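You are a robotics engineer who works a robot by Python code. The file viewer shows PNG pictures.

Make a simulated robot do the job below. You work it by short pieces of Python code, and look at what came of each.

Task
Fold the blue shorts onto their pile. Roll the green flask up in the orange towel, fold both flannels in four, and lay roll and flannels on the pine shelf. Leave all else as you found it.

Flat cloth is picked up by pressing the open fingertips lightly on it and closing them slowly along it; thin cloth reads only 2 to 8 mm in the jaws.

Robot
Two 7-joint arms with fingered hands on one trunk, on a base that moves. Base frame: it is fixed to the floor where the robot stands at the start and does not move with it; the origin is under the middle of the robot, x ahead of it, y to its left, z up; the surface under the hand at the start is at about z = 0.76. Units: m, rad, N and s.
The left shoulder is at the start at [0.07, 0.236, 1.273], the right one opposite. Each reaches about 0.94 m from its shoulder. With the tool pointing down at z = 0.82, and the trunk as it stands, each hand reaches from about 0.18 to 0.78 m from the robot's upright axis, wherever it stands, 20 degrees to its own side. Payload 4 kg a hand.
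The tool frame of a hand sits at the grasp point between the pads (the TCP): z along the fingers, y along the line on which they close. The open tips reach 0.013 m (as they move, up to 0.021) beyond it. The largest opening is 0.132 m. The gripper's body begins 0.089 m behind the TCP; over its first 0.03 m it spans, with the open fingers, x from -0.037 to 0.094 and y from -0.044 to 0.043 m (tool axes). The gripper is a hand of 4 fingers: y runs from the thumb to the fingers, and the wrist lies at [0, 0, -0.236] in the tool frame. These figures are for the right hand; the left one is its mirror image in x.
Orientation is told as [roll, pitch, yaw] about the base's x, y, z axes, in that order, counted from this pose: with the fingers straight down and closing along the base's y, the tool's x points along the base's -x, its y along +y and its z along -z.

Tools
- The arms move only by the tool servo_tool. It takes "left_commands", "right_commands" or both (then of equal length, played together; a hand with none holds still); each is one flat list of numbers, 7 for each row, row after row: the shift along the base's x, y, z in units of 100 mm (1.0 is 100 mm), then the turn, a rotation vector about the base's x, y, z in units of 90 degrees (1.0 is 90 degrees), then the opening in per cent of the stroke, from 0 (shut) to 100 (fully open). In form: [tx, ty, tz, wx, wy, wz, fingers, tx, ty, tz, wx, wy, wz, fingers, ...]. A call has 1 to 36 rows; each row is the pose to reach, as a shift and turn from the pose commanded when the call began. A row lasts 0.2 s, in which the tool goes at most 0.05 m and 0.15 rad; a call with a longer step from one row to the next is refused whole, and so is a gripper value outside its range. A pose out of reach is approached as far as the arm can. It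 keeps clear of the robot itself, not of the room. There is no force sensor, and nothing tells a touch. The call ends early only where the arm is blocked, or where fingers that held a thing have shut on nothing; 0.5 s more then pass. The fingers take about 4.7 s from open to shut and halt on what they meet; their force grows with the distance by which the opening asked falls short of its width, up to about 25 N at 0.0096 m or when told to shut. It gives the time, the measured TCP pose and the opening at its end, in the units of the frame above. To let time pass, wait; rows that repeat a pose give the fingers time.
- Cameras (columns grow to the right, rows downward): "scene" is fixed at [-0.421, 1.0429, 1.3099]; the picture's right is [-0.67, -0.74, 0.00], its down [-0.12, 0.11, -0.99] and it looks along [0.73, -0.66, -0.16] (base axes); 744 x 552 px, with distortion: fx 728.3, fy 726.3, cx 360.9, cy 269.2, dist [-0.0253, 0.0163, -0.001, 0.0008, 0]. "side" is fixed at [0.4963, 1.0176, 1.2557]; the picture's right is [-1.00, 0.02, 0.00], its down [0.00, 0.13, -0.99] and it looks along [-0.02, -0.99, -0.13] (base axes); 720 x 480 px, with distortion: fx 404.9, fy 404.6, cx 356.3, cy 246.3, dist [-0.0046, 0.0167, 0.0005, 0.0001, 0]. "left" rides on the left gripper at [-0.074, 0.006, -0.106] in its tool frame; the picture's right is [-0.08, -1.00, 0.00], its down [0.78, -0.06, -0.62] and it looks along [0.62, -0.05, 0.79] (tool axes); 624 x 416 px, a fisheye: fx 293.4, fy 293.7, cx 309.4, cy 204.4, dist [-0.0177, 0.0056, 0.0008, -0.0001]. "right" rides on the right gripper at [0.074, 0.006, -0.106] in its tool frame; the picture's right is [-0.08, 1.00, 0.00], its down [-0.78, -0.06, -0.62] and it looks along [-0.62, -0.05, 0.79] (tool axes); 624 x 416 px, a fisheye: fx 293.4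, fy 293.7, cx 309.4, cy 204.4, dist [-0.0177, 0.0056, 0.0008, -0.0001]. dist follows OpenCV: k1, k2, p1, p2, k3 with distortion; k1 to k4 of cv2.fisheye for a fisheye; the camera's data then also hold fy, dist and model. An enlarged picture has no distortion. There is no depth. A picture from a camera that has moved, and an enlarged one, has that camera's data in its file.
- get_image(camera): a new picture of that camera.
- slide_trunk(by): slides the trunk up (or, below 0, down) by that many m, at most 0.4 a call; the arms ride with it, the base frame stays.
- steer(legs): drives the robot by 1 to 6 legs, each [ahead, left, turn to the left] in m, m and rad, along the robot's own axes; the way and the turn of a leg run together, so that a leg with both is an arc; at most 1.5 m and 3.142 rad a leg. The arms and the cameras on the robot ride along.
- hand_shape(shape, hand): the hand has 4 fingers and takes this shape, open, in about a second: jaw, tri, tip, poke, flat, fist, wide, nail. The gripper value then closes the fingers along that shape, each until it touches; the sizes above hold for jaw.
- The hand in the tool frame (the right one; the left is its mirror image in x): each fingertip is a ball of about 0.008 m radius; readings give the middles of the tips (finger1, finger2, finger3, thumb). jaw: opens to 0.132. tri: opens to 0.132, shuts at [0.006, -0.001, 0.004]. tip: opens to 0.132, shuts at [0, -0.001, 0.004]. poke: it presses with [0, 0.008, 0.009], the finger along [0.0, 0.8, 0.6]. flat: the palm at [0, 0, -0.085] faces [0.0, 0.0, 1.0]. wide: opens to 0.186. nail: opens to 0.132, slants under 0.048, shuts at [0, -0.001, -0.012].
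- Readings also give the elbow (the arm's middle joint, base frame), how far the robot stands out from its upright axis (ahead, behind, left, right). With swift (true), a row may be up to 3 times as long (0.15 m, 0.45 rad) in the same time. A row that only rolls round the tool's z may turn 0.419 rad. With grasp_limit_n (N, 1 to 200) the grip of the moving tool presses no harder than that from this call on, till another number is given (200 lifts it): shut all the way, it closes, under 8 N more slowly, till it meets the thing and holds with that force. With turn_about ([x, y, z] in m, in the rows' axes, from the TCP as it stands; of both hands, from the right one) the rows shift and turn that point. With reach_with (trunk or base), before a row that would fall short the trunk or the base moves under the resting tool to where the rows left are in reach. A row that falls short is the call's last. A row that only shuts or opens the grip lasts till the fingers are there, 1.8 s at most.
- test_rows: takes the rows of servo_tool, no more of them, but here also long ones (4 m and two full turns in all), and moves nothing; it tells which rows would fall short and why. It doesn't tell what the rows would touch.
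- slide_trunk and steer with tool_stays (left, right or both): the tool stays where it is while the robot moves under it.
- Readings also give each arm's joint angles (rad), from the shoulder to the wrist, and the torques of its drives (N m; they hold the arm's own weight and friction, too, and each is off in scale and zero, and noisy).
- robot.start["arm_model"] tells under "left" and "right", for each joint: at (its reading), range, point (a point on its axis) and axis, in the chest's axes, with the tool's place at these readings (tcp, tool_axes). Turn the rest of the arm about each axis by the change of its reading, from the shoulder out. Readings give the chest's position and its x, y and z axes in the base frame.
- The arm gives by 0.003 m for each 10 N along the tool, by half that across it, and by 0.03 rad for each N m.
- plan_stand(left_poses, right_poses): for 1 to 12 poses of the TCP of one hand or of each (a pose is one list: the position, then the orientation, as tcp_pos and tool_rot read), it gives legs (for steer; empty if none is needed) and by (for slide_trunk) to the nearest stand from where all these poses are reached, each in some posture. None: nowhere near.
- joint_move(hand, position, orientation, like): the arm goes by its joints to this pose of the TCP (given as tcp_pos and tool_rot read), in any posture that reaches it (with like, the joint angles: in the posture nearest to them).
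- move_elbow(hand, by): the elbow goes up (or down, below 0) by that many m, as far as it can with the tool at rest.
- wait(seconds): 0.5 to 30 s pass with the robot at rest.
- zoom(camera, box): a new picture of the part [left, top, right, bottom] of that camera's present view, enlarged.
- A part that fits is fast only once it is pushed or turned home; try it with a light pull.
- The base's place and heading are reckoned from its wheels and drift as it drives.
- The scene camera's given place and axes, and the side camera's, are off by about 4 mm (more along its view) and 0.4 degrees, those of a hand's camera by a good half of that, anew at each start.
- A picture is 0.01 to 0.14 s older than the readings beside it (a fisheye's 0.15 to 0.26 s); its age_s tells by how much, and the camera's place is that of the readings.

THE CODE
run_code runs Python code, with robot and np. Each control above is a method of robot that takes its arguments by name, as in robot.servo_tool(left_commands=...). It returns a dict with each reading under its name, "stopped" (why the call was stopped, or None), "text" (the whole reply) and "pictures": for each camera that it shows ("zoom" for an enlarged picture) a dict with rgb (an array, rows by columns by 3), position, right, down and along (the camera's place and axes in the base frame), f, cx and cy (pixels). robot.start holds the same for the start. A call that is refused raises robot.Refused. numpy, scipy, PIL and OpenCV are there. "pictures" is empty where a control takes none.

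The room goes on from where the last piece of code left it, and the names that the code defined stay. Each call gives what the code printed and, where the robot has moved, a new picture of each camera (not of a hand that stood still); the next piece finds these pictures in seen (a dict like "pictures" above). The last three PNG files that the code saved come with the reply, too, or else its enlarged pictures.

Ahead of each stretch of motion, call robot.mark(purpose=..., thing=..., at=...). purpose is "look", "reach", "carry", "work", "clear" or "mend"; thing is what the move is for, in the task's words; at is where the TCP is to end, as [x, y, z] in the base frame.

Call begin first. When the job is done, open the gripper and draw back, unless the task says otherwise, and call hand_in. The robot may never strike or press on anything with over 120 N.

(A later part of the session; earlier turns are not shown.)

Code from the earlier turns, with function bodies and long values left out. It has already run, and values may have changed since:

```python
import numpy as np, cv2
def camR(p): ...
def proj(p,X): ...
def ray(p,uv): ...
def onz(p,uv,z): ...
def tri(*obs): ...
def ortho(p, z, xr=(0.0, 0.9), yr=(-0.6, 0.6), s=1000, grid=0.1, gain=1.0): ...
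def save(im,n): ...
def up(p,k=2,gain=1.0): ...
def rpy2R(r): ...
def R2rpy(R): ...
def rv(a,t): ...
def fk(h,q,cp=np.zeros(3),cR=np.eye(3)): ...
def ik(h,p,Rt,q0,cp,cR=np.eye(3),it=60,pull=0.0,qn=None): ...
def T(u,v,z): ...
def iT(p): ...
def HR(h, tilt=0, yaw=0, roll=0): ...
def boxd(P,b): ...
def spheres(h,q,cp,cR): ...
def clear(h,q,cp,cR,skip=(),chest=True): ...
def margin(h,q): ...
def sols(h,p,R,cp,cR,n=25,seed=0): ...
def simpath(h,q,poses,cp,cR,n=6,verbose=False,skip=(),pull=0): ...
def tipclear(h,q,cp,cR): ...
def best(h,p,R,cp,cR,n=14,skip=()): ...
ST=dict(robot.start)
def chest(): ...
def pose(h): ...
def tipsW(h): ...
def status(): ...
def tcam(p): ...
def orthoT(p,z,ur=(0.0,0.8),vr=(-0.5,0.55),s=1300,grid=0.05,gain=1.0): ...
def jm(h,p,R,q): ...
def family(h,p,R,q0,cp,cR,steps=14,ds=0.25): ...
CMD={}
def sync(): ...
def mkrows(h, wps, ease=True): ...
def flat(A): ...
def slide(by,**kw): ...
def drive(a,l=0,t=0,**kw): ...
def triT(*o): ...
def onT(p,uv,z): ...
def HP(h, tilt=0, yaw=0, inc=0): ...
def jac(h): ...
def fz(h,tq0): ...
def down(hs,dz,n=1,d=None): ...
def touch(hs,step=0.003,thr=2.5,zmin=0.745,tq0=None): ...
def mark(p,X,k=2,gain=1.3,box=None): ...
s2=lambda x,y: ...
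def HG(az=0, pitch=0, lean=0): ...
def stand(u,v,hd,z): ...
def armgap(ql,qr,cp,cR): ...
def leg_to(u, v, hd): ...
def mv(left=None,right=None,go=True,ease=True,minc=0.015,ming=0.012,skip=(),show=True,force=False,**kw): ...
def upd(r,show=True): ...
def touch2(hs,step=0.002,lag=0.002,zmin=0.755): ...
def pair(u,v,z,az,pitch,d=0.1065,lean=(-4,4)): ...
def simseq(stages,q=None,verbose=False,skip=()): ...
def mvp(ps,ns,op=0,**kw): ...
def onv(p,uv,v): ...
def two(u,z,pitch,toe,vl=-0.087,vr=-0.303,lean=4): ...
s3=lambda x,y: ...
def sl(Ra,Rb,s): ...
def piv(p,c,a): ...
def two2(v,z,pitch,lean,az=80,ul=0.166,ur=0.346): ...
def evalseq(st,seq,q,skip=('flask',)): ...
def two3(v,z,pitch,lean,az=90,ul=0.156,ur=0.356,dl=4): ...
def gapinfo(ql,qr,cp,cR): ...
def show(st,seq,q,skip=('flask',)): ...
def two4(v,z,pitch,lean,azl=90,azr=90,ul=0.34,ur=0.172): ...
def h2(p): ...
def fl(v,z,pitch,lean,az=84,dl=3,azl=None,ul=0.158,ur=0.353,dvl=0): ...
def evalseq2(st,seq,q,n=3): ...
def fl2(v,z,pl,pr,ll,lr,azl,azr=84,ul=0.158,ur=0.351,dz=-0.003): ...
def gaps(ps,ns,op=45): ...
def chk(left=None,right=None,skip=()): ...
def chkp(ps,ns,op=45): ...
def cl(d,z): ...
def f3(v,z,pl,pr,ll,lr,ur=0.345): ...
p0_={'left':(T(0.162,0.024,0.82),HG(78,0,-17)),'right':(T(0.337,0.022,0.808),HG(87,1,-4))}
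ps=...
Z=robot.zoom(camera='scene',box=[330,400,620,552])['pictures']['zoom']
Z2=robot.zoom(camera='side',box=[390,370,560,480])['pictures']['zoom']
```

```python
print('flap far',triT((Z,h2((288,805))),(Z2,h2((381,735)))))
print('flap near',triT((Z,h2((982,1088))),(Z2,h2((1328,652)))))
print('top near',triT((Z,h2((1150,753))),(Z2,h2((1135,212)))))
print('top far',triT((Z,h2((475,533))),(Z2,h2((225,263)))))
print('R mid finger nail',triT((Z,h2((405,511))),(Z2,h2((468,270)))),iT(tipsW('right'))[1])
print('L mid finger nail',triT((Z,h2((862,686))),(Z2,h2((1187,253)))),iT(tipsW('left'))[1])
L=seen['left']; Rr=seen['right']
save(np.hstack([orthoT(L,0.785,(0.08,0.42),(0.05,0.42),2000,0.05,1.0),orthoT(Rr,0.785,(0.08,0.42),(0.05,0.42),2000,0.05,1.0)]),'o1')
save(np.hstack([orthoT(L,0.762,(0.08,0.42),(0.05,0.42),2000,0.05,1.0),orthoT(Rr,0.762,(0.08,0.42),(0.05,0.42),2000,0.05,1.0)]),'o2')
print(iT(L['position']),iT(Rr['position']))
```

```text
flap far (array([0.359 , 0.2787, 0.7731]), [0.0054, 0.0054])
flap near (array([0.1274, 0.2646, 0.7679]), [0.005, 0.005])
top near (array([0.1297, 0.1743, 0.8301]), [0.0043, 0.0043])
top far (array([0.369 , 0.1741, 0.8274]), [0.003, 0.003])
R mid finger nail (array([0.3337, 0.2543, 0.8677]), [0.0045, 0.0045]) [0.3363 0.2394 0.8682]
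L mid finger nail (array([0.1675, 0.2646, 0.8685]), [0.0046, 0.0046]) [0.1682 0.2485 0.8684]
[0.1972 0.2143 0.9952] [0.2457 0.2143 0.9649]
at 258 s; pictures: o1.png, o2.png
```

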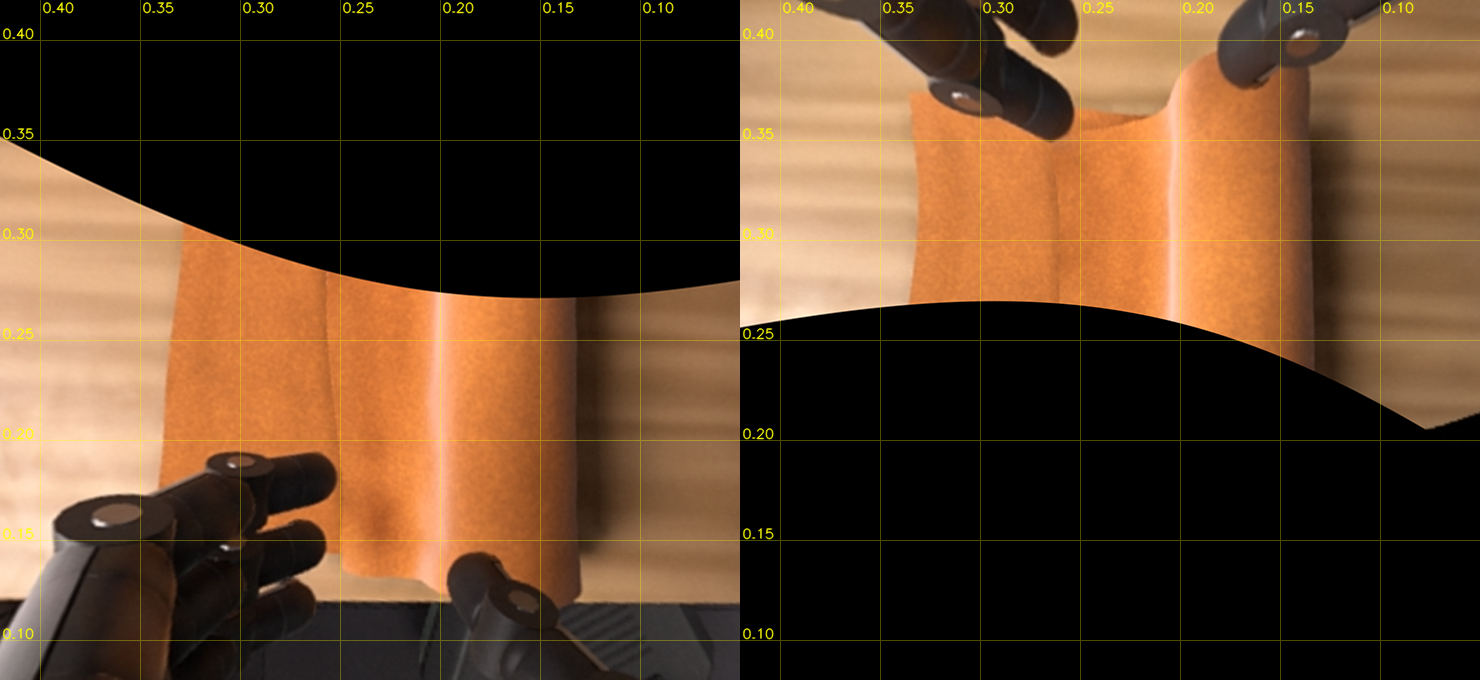

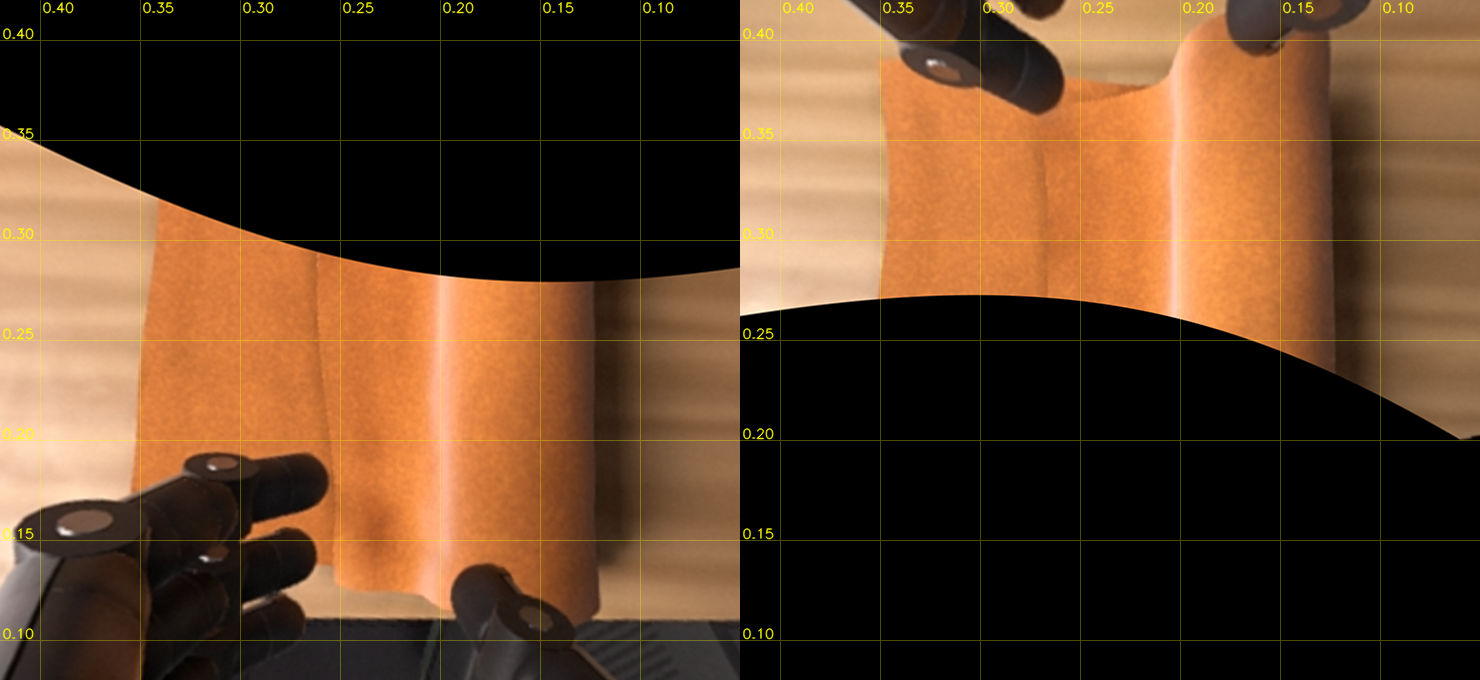

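```python
def tipoff(which,op):
    g=op/100*0.132
    return np.array([0,-(g/2+0.010),0.004]) if which=='thumb' else np.array([0,g/2+0.008,0.005])
def tooth(which,op,c,phi,R,u=0.252,zc=0.790,rho=0.042):
    ph=np.radians(phi); return T(u,c+rho*np.sin(ph),zc+rho*np.cos(ph))-R@tipoff(which,op)
def stroke(which,op,c0,ph0,ph1,Rf,n,pre=0.003,Ro=0.033,Rr=0.030,zc=0.790,u=0.252,taper=(1,1)):
    rho=Ro+0.009; out=[]
    for i in range(n+1):
        s=i/n; ph=ph0+(ph1-ph0)*s; c=c0+Rr*np.radians(ph-ph0)*rho/Ro; R=Rf(s) if callable(Rf) else Rf
        k=pre*min(1,taper[0]+s*3,taper[1]+(1-s)*3)
        out.append((tooth(which,op,c,ph,R,u,zc,rho-k),R,op,1))
    return out,c
Rb=HG(89,8,0)
st_,c1=stroke('thumb',62,0.169,38,-38,Rb,8,pre=0.003,taper=(0.7,0.5)); print(c1)
app=(tooth('thumb',62,0.169,36,Rb,rho=0.058),Rb,62,6)
robot.mark(purpose='work',thing='green flask in the orange towel',at=[float(x) for x in st_[-1][0]])
r=mv(left=[(T(0.165,0.34,0.90),HG(80,5,-14),32,4),(T(0.2,0.47,0.90),HG(84,8,-8),32,5)],
     right=[(T(0.325,0.215,0.868),HG(87,7,-6),40,3),app,(st_[0][0],Rb,62,2)])
print(iT(tipsW('right')).round(4))
Z=robot.zoom(camera='scene',box=[330,400,620,552])['pictures']['zoom']; save(up(Z,2,1.5),'z1')
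```

```text
0.11835371843303728
left rows 11 maxstep 0.040 0.037 sim [ 0.79  0.58 -0.7   1.2  -1.4  -0.8   2.73] (0.125, 'shelf', 'cam') 0.0 0.003
right rows 11 maxstep 0.019 0.026 sim [ 0.45 -0.26 -0.41  1.04 -0.24 -1.43 -0.35] (0.053, 'shelf', 'palm') 0.12 0.0
armgap 0.011
NOT RUN
[[0.3137 0.241  0.865 ]
 [0.3363 0.2394 0.8682]
 [0.3589 0.2373 0.8706]
 [0.3324 0.1835 0.8639]]
at 258 s; pictures: scene, side, z1.png
```

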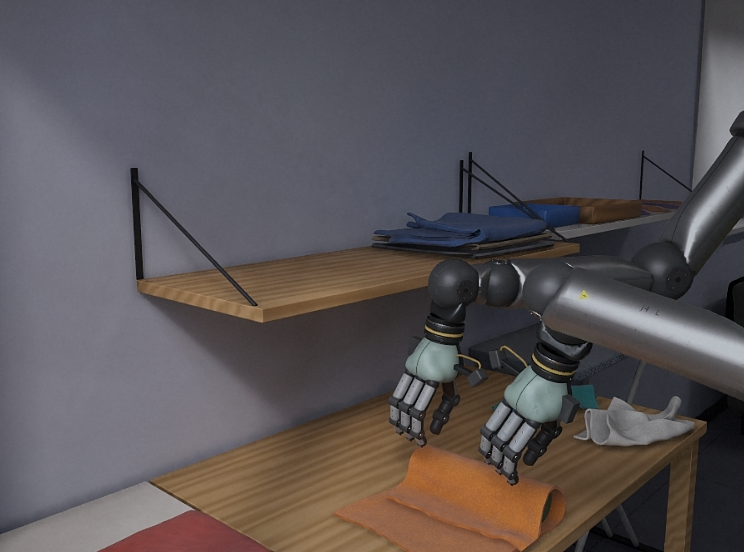

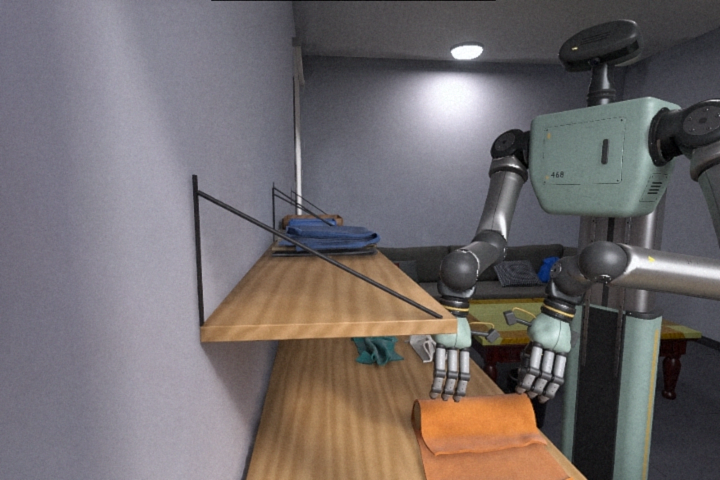

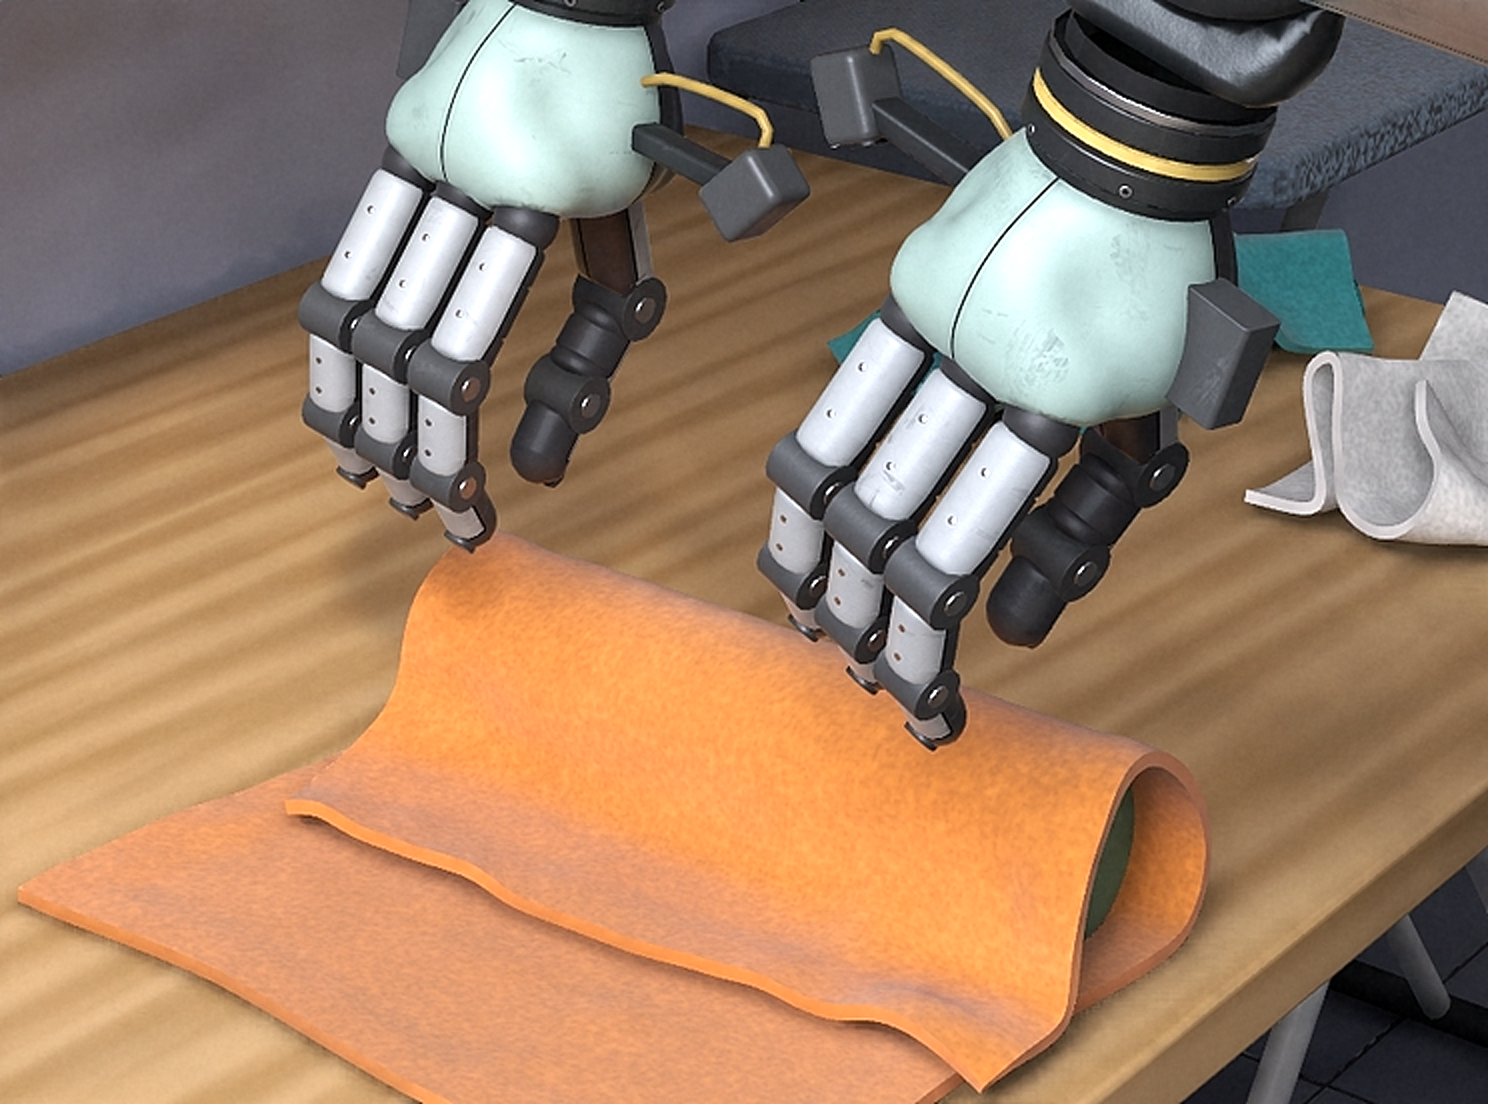

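```python
r=mv(left=[(T(0.16,0.34,0.89),HG(74,9,-13),32,4),(T(0.2,0.47,0.89),HG(74,14,-6),32,5)],
     right=[(T(0.328,0.215,0.868),HG(87,7,-6),40,3),app,(st_[0][0],Rb,62,2)],ming=0.005)
print(iT(tipsW('right')).round(4),iT(CMD['right'][0]))
Z=robot.zoom(camera='scene',box=[330,400,620,552])['pictures']['zoom']; save(up(Z,2,1.5),'z1')
```

```text
left rows 11 maxstep 0.039 0.049 sim [ 0.72  0.57 -0.66  1.26 -1.34 -0.92  2.52] (0.133, 'shelf', 'cam') 0.0 0.0
right rows 11 maxstep 0.020 0.026 sim [ 0.45 -0.26 -0.41  1.04 -0.24 -1.43 -0.35] (0.053, 'shelf', 'palm') 0.12 0.0
armgap 0.011
t 261.6 base [-0.1996, -0.1091, 0.571] chest(T) [-0.206 -0.085  1.39 ]
left T [0.1991 0.47   0.8897] open 0.0394 q [ 0.78  0.62 -0.82  1.28 -1.32 -0.82  2.6 ] (0.135, 'shelf', 'cam') tq [27.81, 5.86, 4.74, 2.86, 0.45, -0.09, -0.05]
right T [0.2522 0.245  0.8334] open 0.0807 q [ 0.61 -0.18 -0.51  0.91 -0.89 -1.29  0.34] (0.081, 'shelf', 'wrist') tq [15.07, -7.83, 1.72, 5.45, 0.21, 0.23, -0.04]
[[0.23   0.2941 0.8353]
 [0.253  0.2937 0.8356]
 [0.2758 0.2942 0.834 ]
 [0.2507 0.1961 0.8224]] [0.2529 0.2434 0.8325]
at 262 s; pictures: scene, right, left, side, z1.png
```

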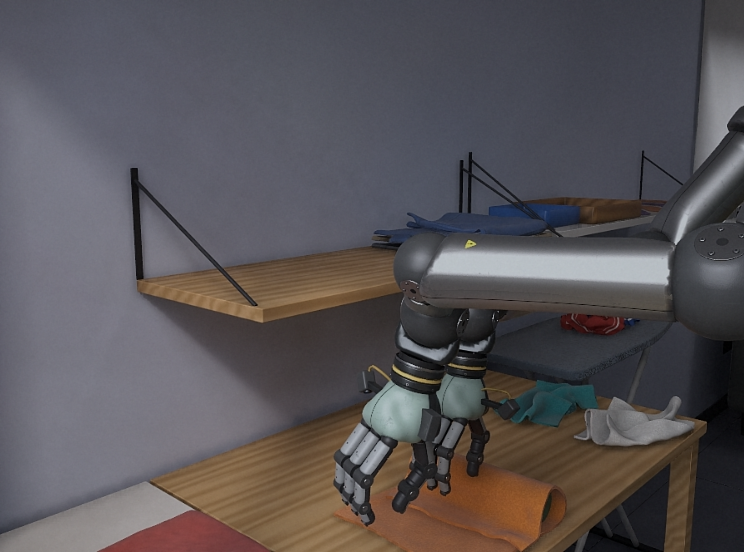

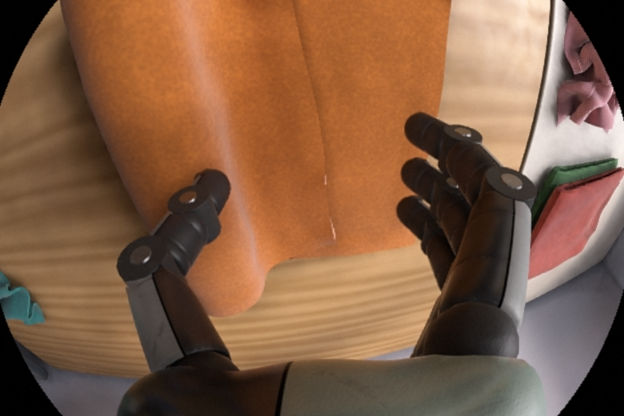

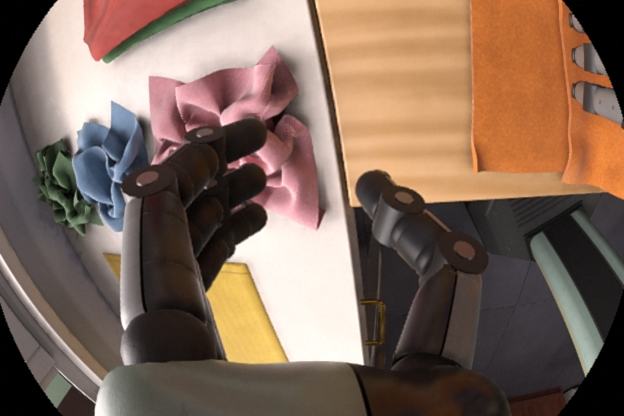

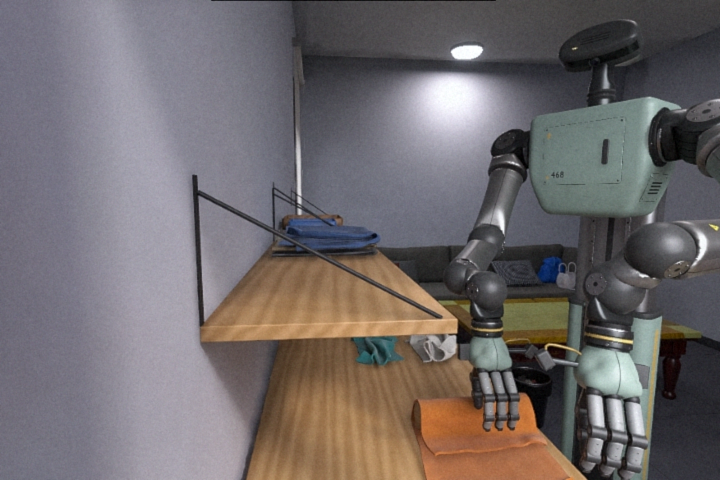

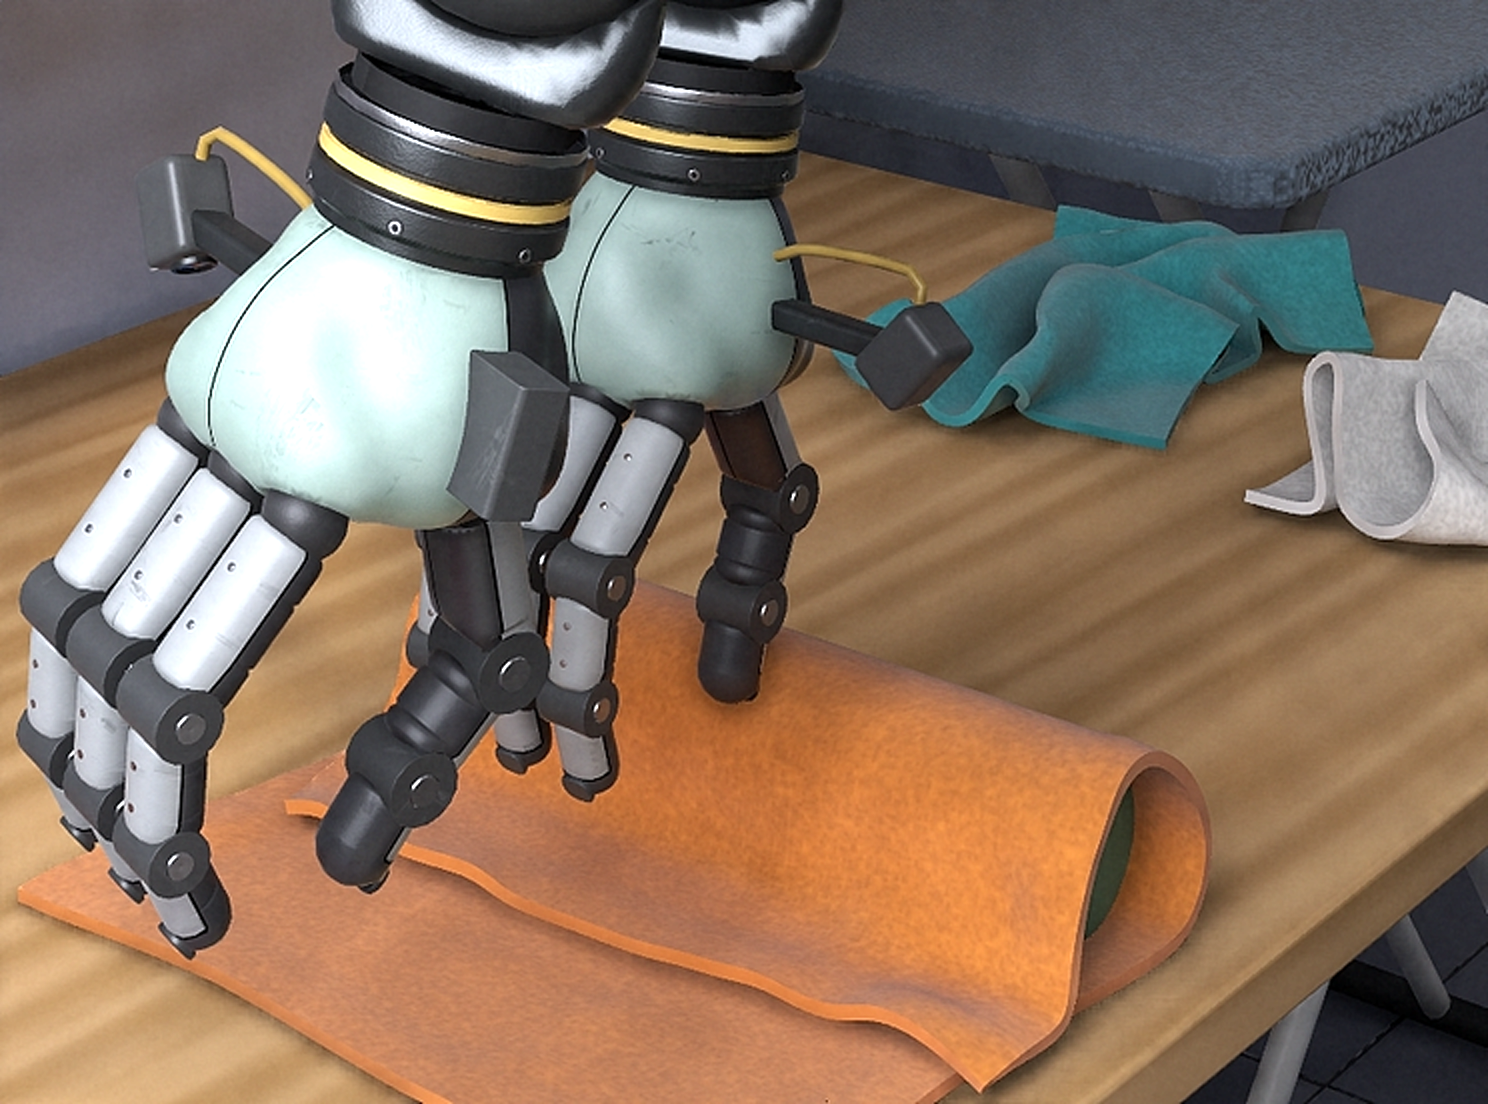

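```python
r=mv(right=st_[1:],ease=False)
print(iT(tipsW('right')).round(4),iT(CMD['right'][0]))
Z=robot.zoom(camera='scene',box=[400,410,620,552])['pictures']['zoom']; save(up(Z,2,1.5),'z1')
Z2=robot.zoom(camera='side',box=[390,370,560,480])['pictures']['zoom']; save(up(Z2,2,1.2),'z2')
```

```text
right rows 8 maxstep 0.013 0.000 sim [ 0.36 -0.1  -0.25  1.26 -1.22 -1.47  0.42] (0.072, 'shelf', 'wrist') 0.24 0.0
t 263.6 base [-0.1996, -0.1091, 0.571] chest(T) [-0.206 -0.085  1.39 ]
left T [0.1996 0.4697 0.8894] open 0.0394 q [ 0.78  0.62 -0.82  1.28 -1.31 -0.82  2.6 ] (0.135, 'shelf', 'cam') tq [28.38, 5.85, 4.87, 3.26, 0.39, -0.13, 0.02]
right T [0.252  0.1441 0.8332] open 0.0821 q [ 0.35 -0.11 -0.24  1.27 -1.22 -1.48  0.42] (0.075, 'shelf', 'wrist') tq [12.16, -5.92, 0.86, 5.7, 0.06, 0.11, -0.02]
[[0.2297 0.1932 0.835 ]
 [0.2527 0.1929 0.8352]
 [0.2754 0.1935 0.8336]
 [0.2505 0.0933 0.8229]] [0.2529 0.1433 0.833 ]
at 264 s; pictures: scene, right, side, z1.png, z2.png
```

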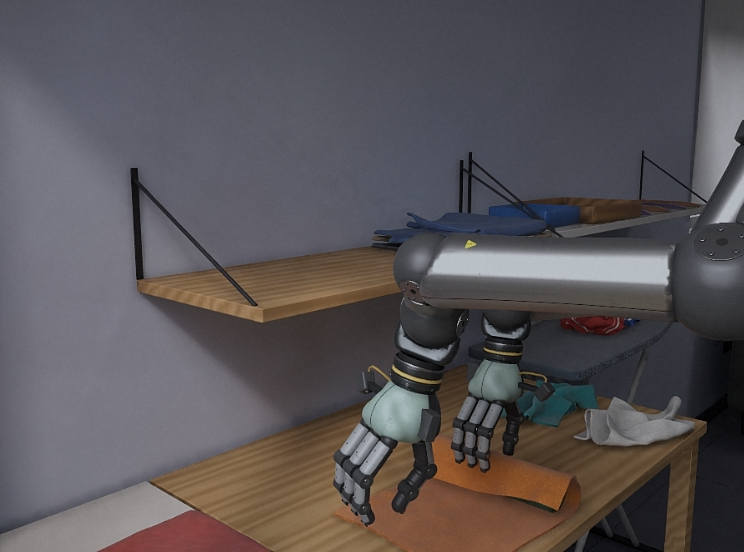

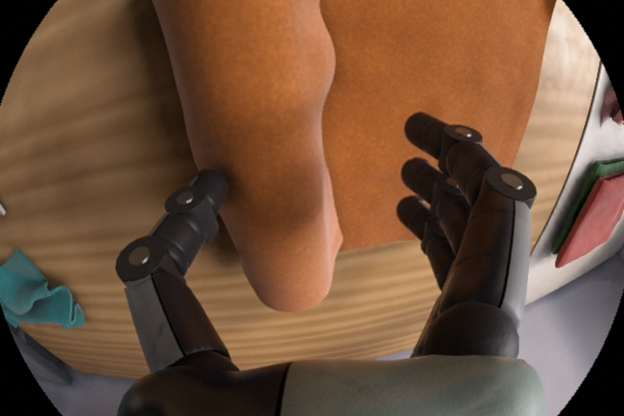

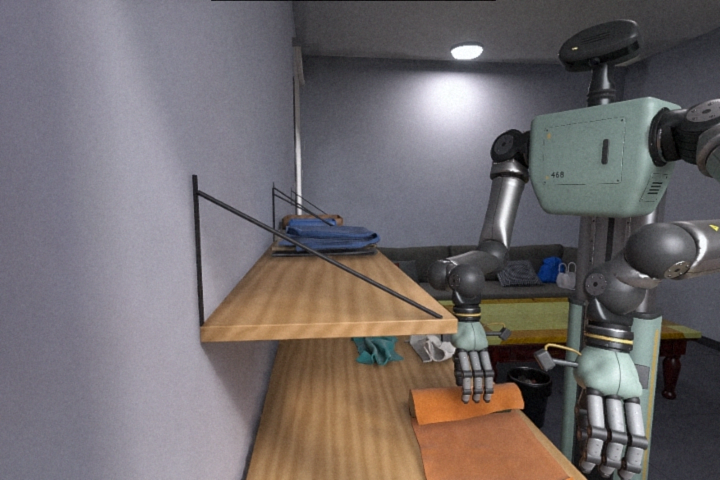

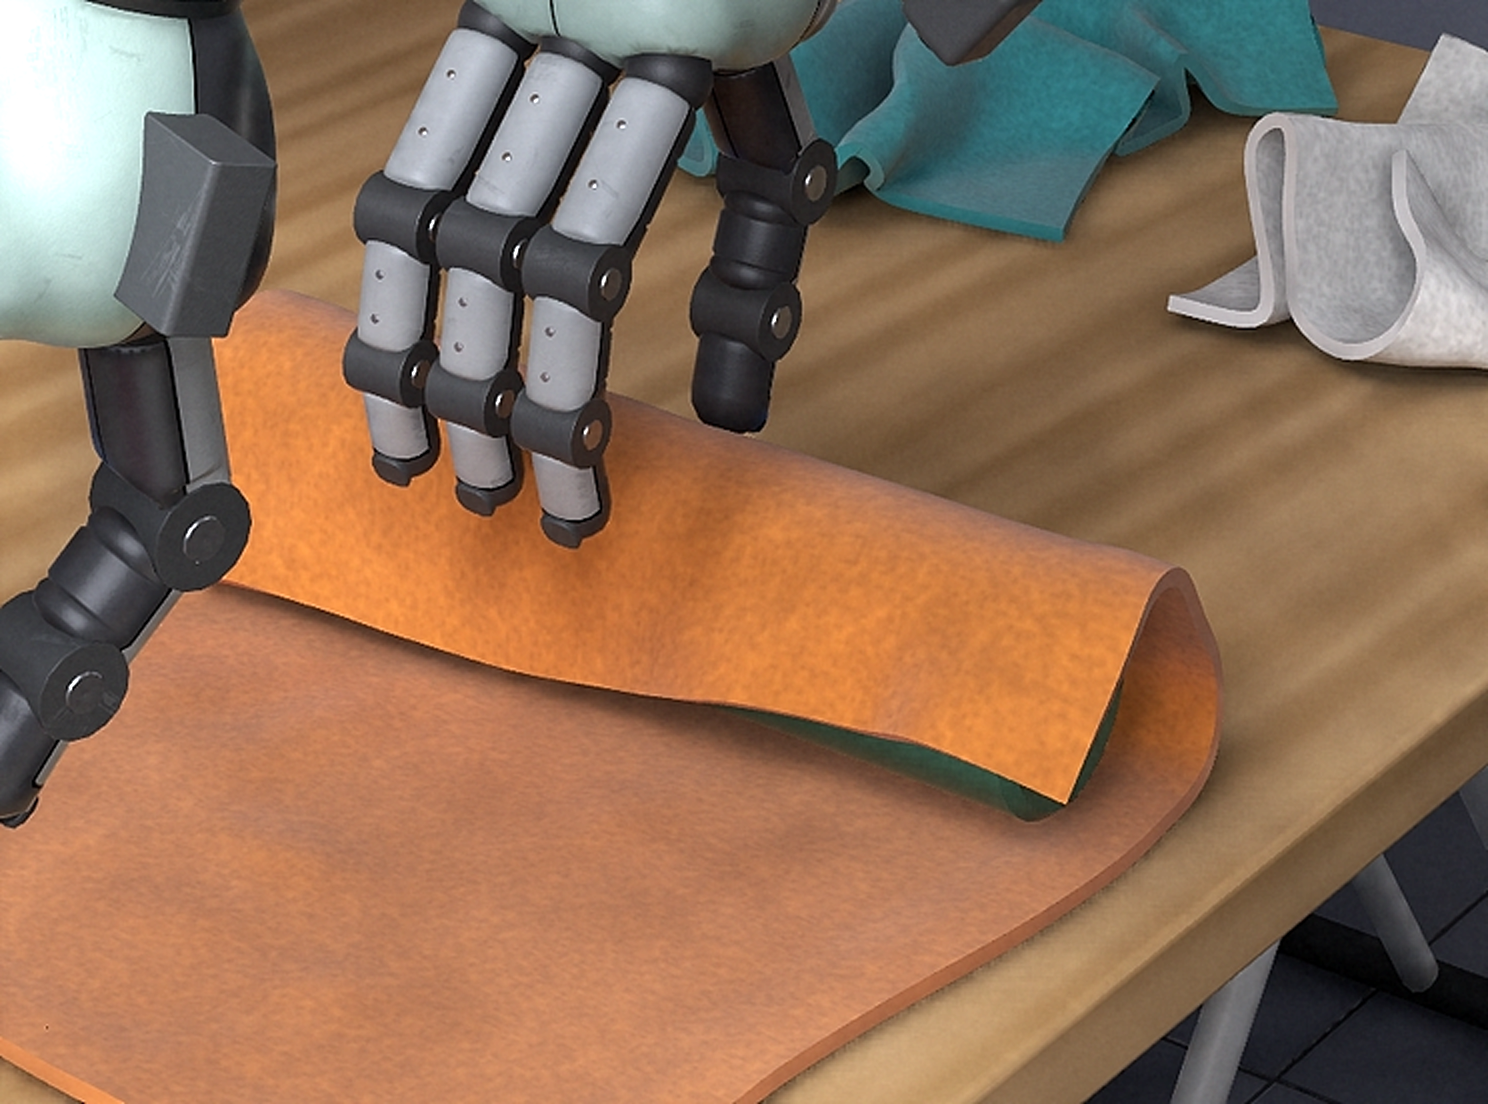

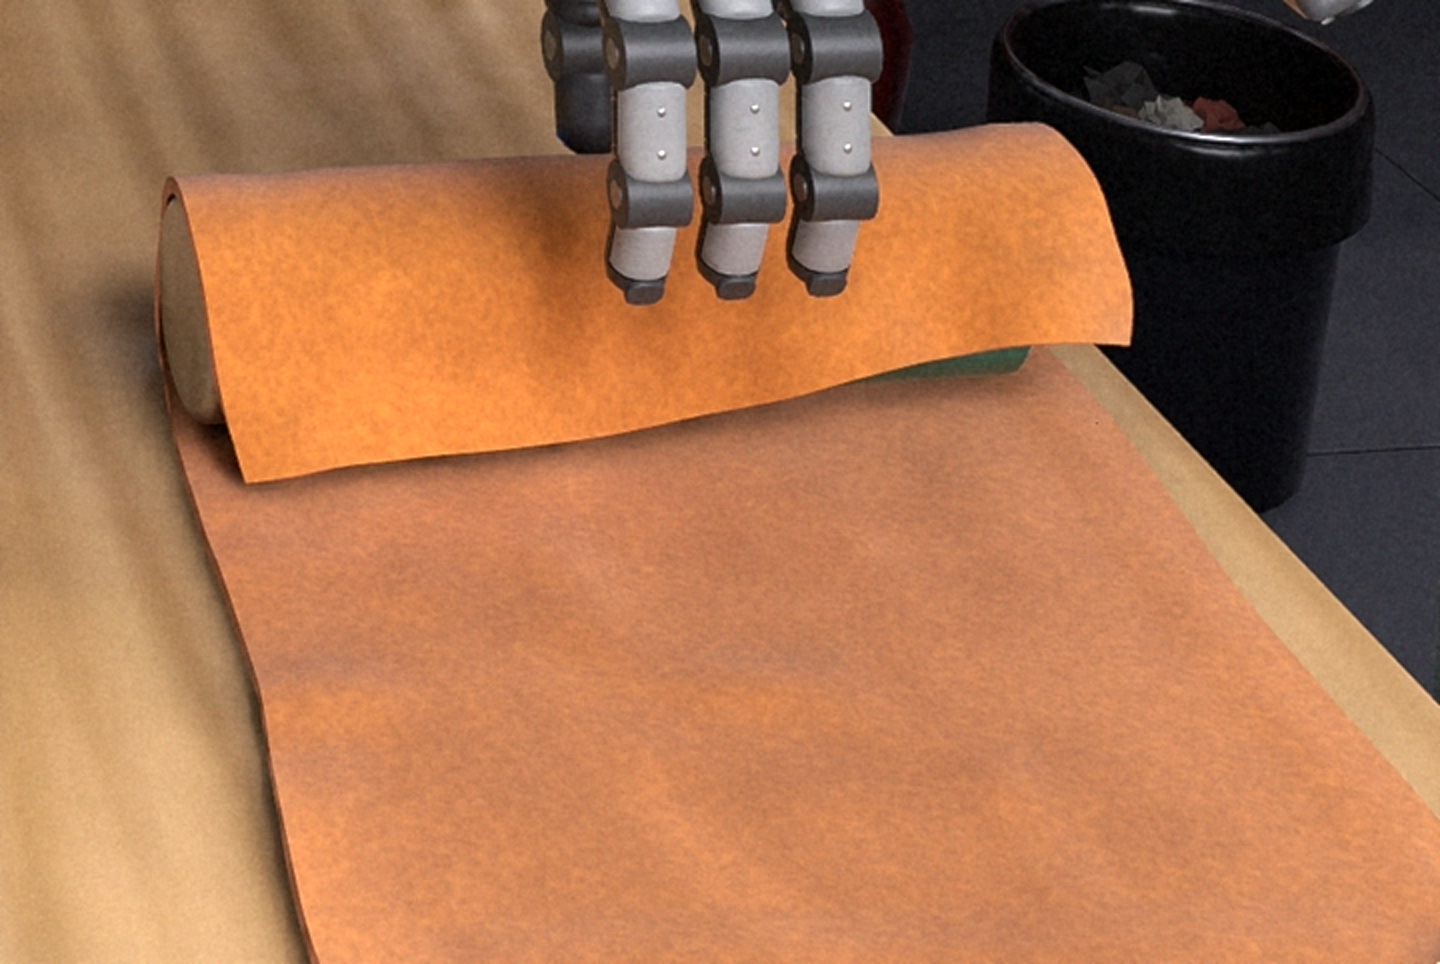

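```python
Rr=seen['right']
save(orthoT(Rr,0.795,(0.08,0.42),(0.0,0.3),2500,0.025,1.1),'o1')
print('flap far',triT((Z,h2((205,575))),(Z2,h2((245,481)))),'near',triT((Z,h2((1067,803))),(Z2,h2((1131,345)))),'top near',triT((Z,h2((1175,568))),(Z2,h2((1040,123)))))
def gripP(c,pitch,depth=-0.004,u=0.252,zc=0.790,az=89):
    R=HG(az,pitch,0); return T(u,c,zc)+R@np.array([0,0.001,depth]),R
c=0.118
w=[(T(0.252,0.131,0.835),HG(89,11),63,2),(T(0.252,0.119,0.822),HG(89,18),63,2),(T(0.252,0.116,0.80),HG(89,25),58,3),(*gripP(c,28),48,3),(*gripP(c,28),42,2)]
w2=[(*gripP(c+0.030*np.radians(28-p),p),42,2) for p in [18,8,-2,-12,-22]]
t=mv(right=w+w2,go=False)
```

```text
flap far (array([0.3605, 0.1647, 0.7659]), [0.0057, 0.0057]) near (array([0.1258, 0.1683, 0.7914]), [0.0054, 0.0054]) top near (array([0.1275, 0.119 , 0.828 ]), [0.0047, 0.0047])
right rows 22 maxstep 0.010 0.109 sim [ 0.76 -0.29 -0.57  0.42 -0.67 -1.54  0.17] (0.073, 'shelf', 'wrist') 0.11 0.0
TEST ['every row is in reach']
at 264 s; pictures: scene, side, o1.png
```

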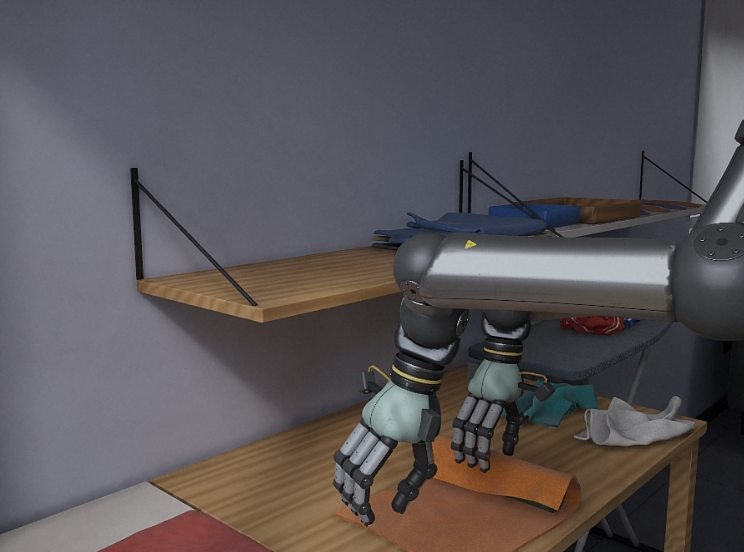

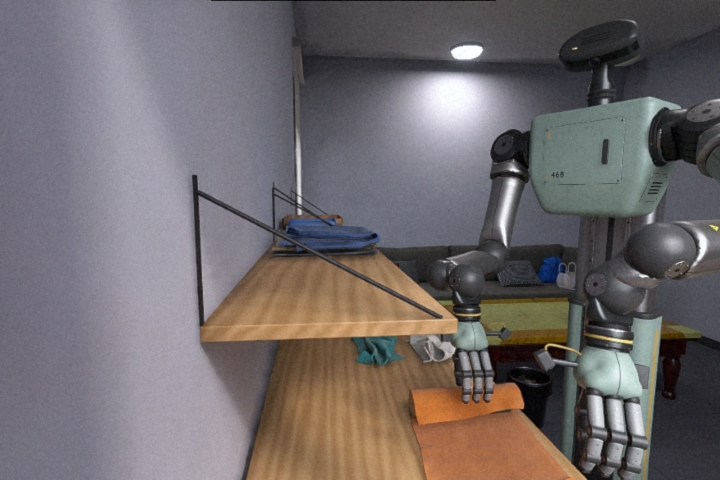

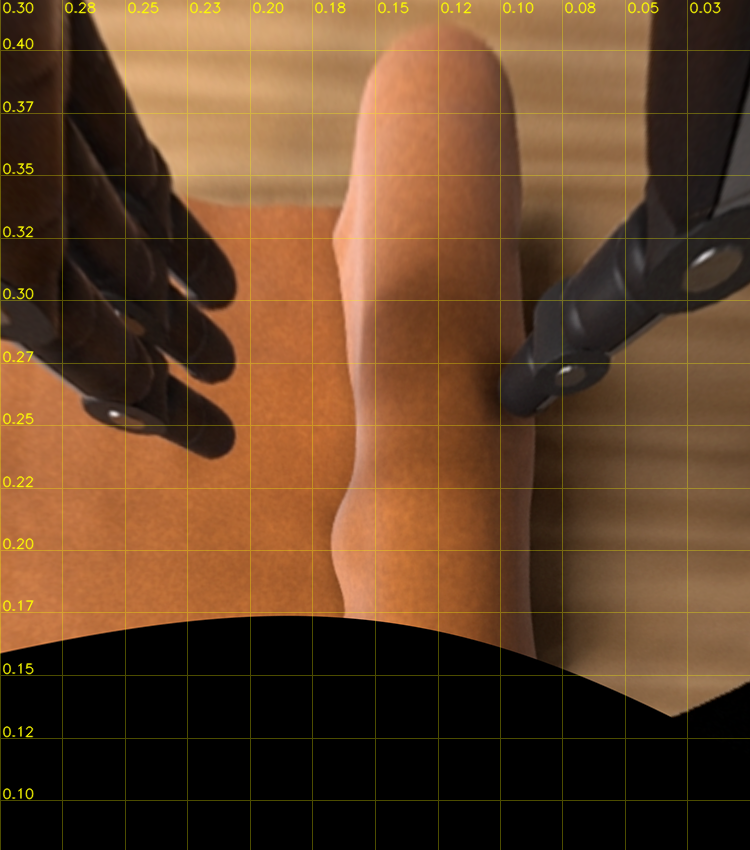

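```python
c=0.120; uu=0.228
w=[(T(0.248,0.133,0.835),HG(89,11),63,2),(T(0.236,0.122,0.822),HG(89,18),64,2),(T(uu,0.119,0.80),HG(89,25),59,3),(*gripP(c,28,u=uu),48,3),(*gripP(c,28,u=uu),42,2)]
w2=[(*gripP(c+0.030*np.radians(28-p),p,u=uu),42,2) for p in [18,8,-2]]
robot.mark(purpose='work',thing='green flask in the orange towel',at=[float(x) for x in w2[-1][0]])
r=mv(right=w+w2)
print(ST['right_opening'],np.array(ST['right_fingertips']).round(4),iT(CMD['right'][0]))
Z=robot.zoom(camera='scene',box=[400,410,620,552])['pictures']['zoom']; save(up(Z,2,1.5),'z1')
Z2=robot.zoom(camera='side',box=[390,370,560,480])['pictures']['zoom']; save(up(Z2,2,1.2),'z2')
```

```text
right rows 18 maxstep 0.011 0.109 sim [ 0.39 -0.11 -0.41  1.12 -1.   -1.52  0.35] (0.074, 'shelf', 'wrist') 0.21 0.0
t 268.5 base [-0.1996, -0.1091, 0.571] chest(T) [-0.206 -0.085  1.39 ]
left T [0.1992 0.47   0.8894] open 0.0394 q [ 0.78  0.62 -0.82  1.28 -1.31 -0.82  2.6 ] (0.135, 'shelf', 'cam') tq [28.57, 4.66, 4.81, 3.25, 0.32, -0.16, 0.05]
right T [0.2276 0.1382 0.795 ] open 0.0597 q [ 0.38 -0.11 -0.41  1.14 -0.99 -1.54  0.34] (0.093, 'chest', 'upper') tq [11.96, -6.81, 1.2, 5.54, 0.0, -0.4, -0.06]
0.0597 [[ 0.0226  0.0385  0.0045]
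 [ 0.0002  0.0379  0.0046]
 [-0.0228  0.0377  0.005 ]
 [-0.0006 -0.0385  0.0035]] [0.228  0.1368 0.794 ]
at 269 s; pictures: scene, right, side, z1.png, z2.png
```

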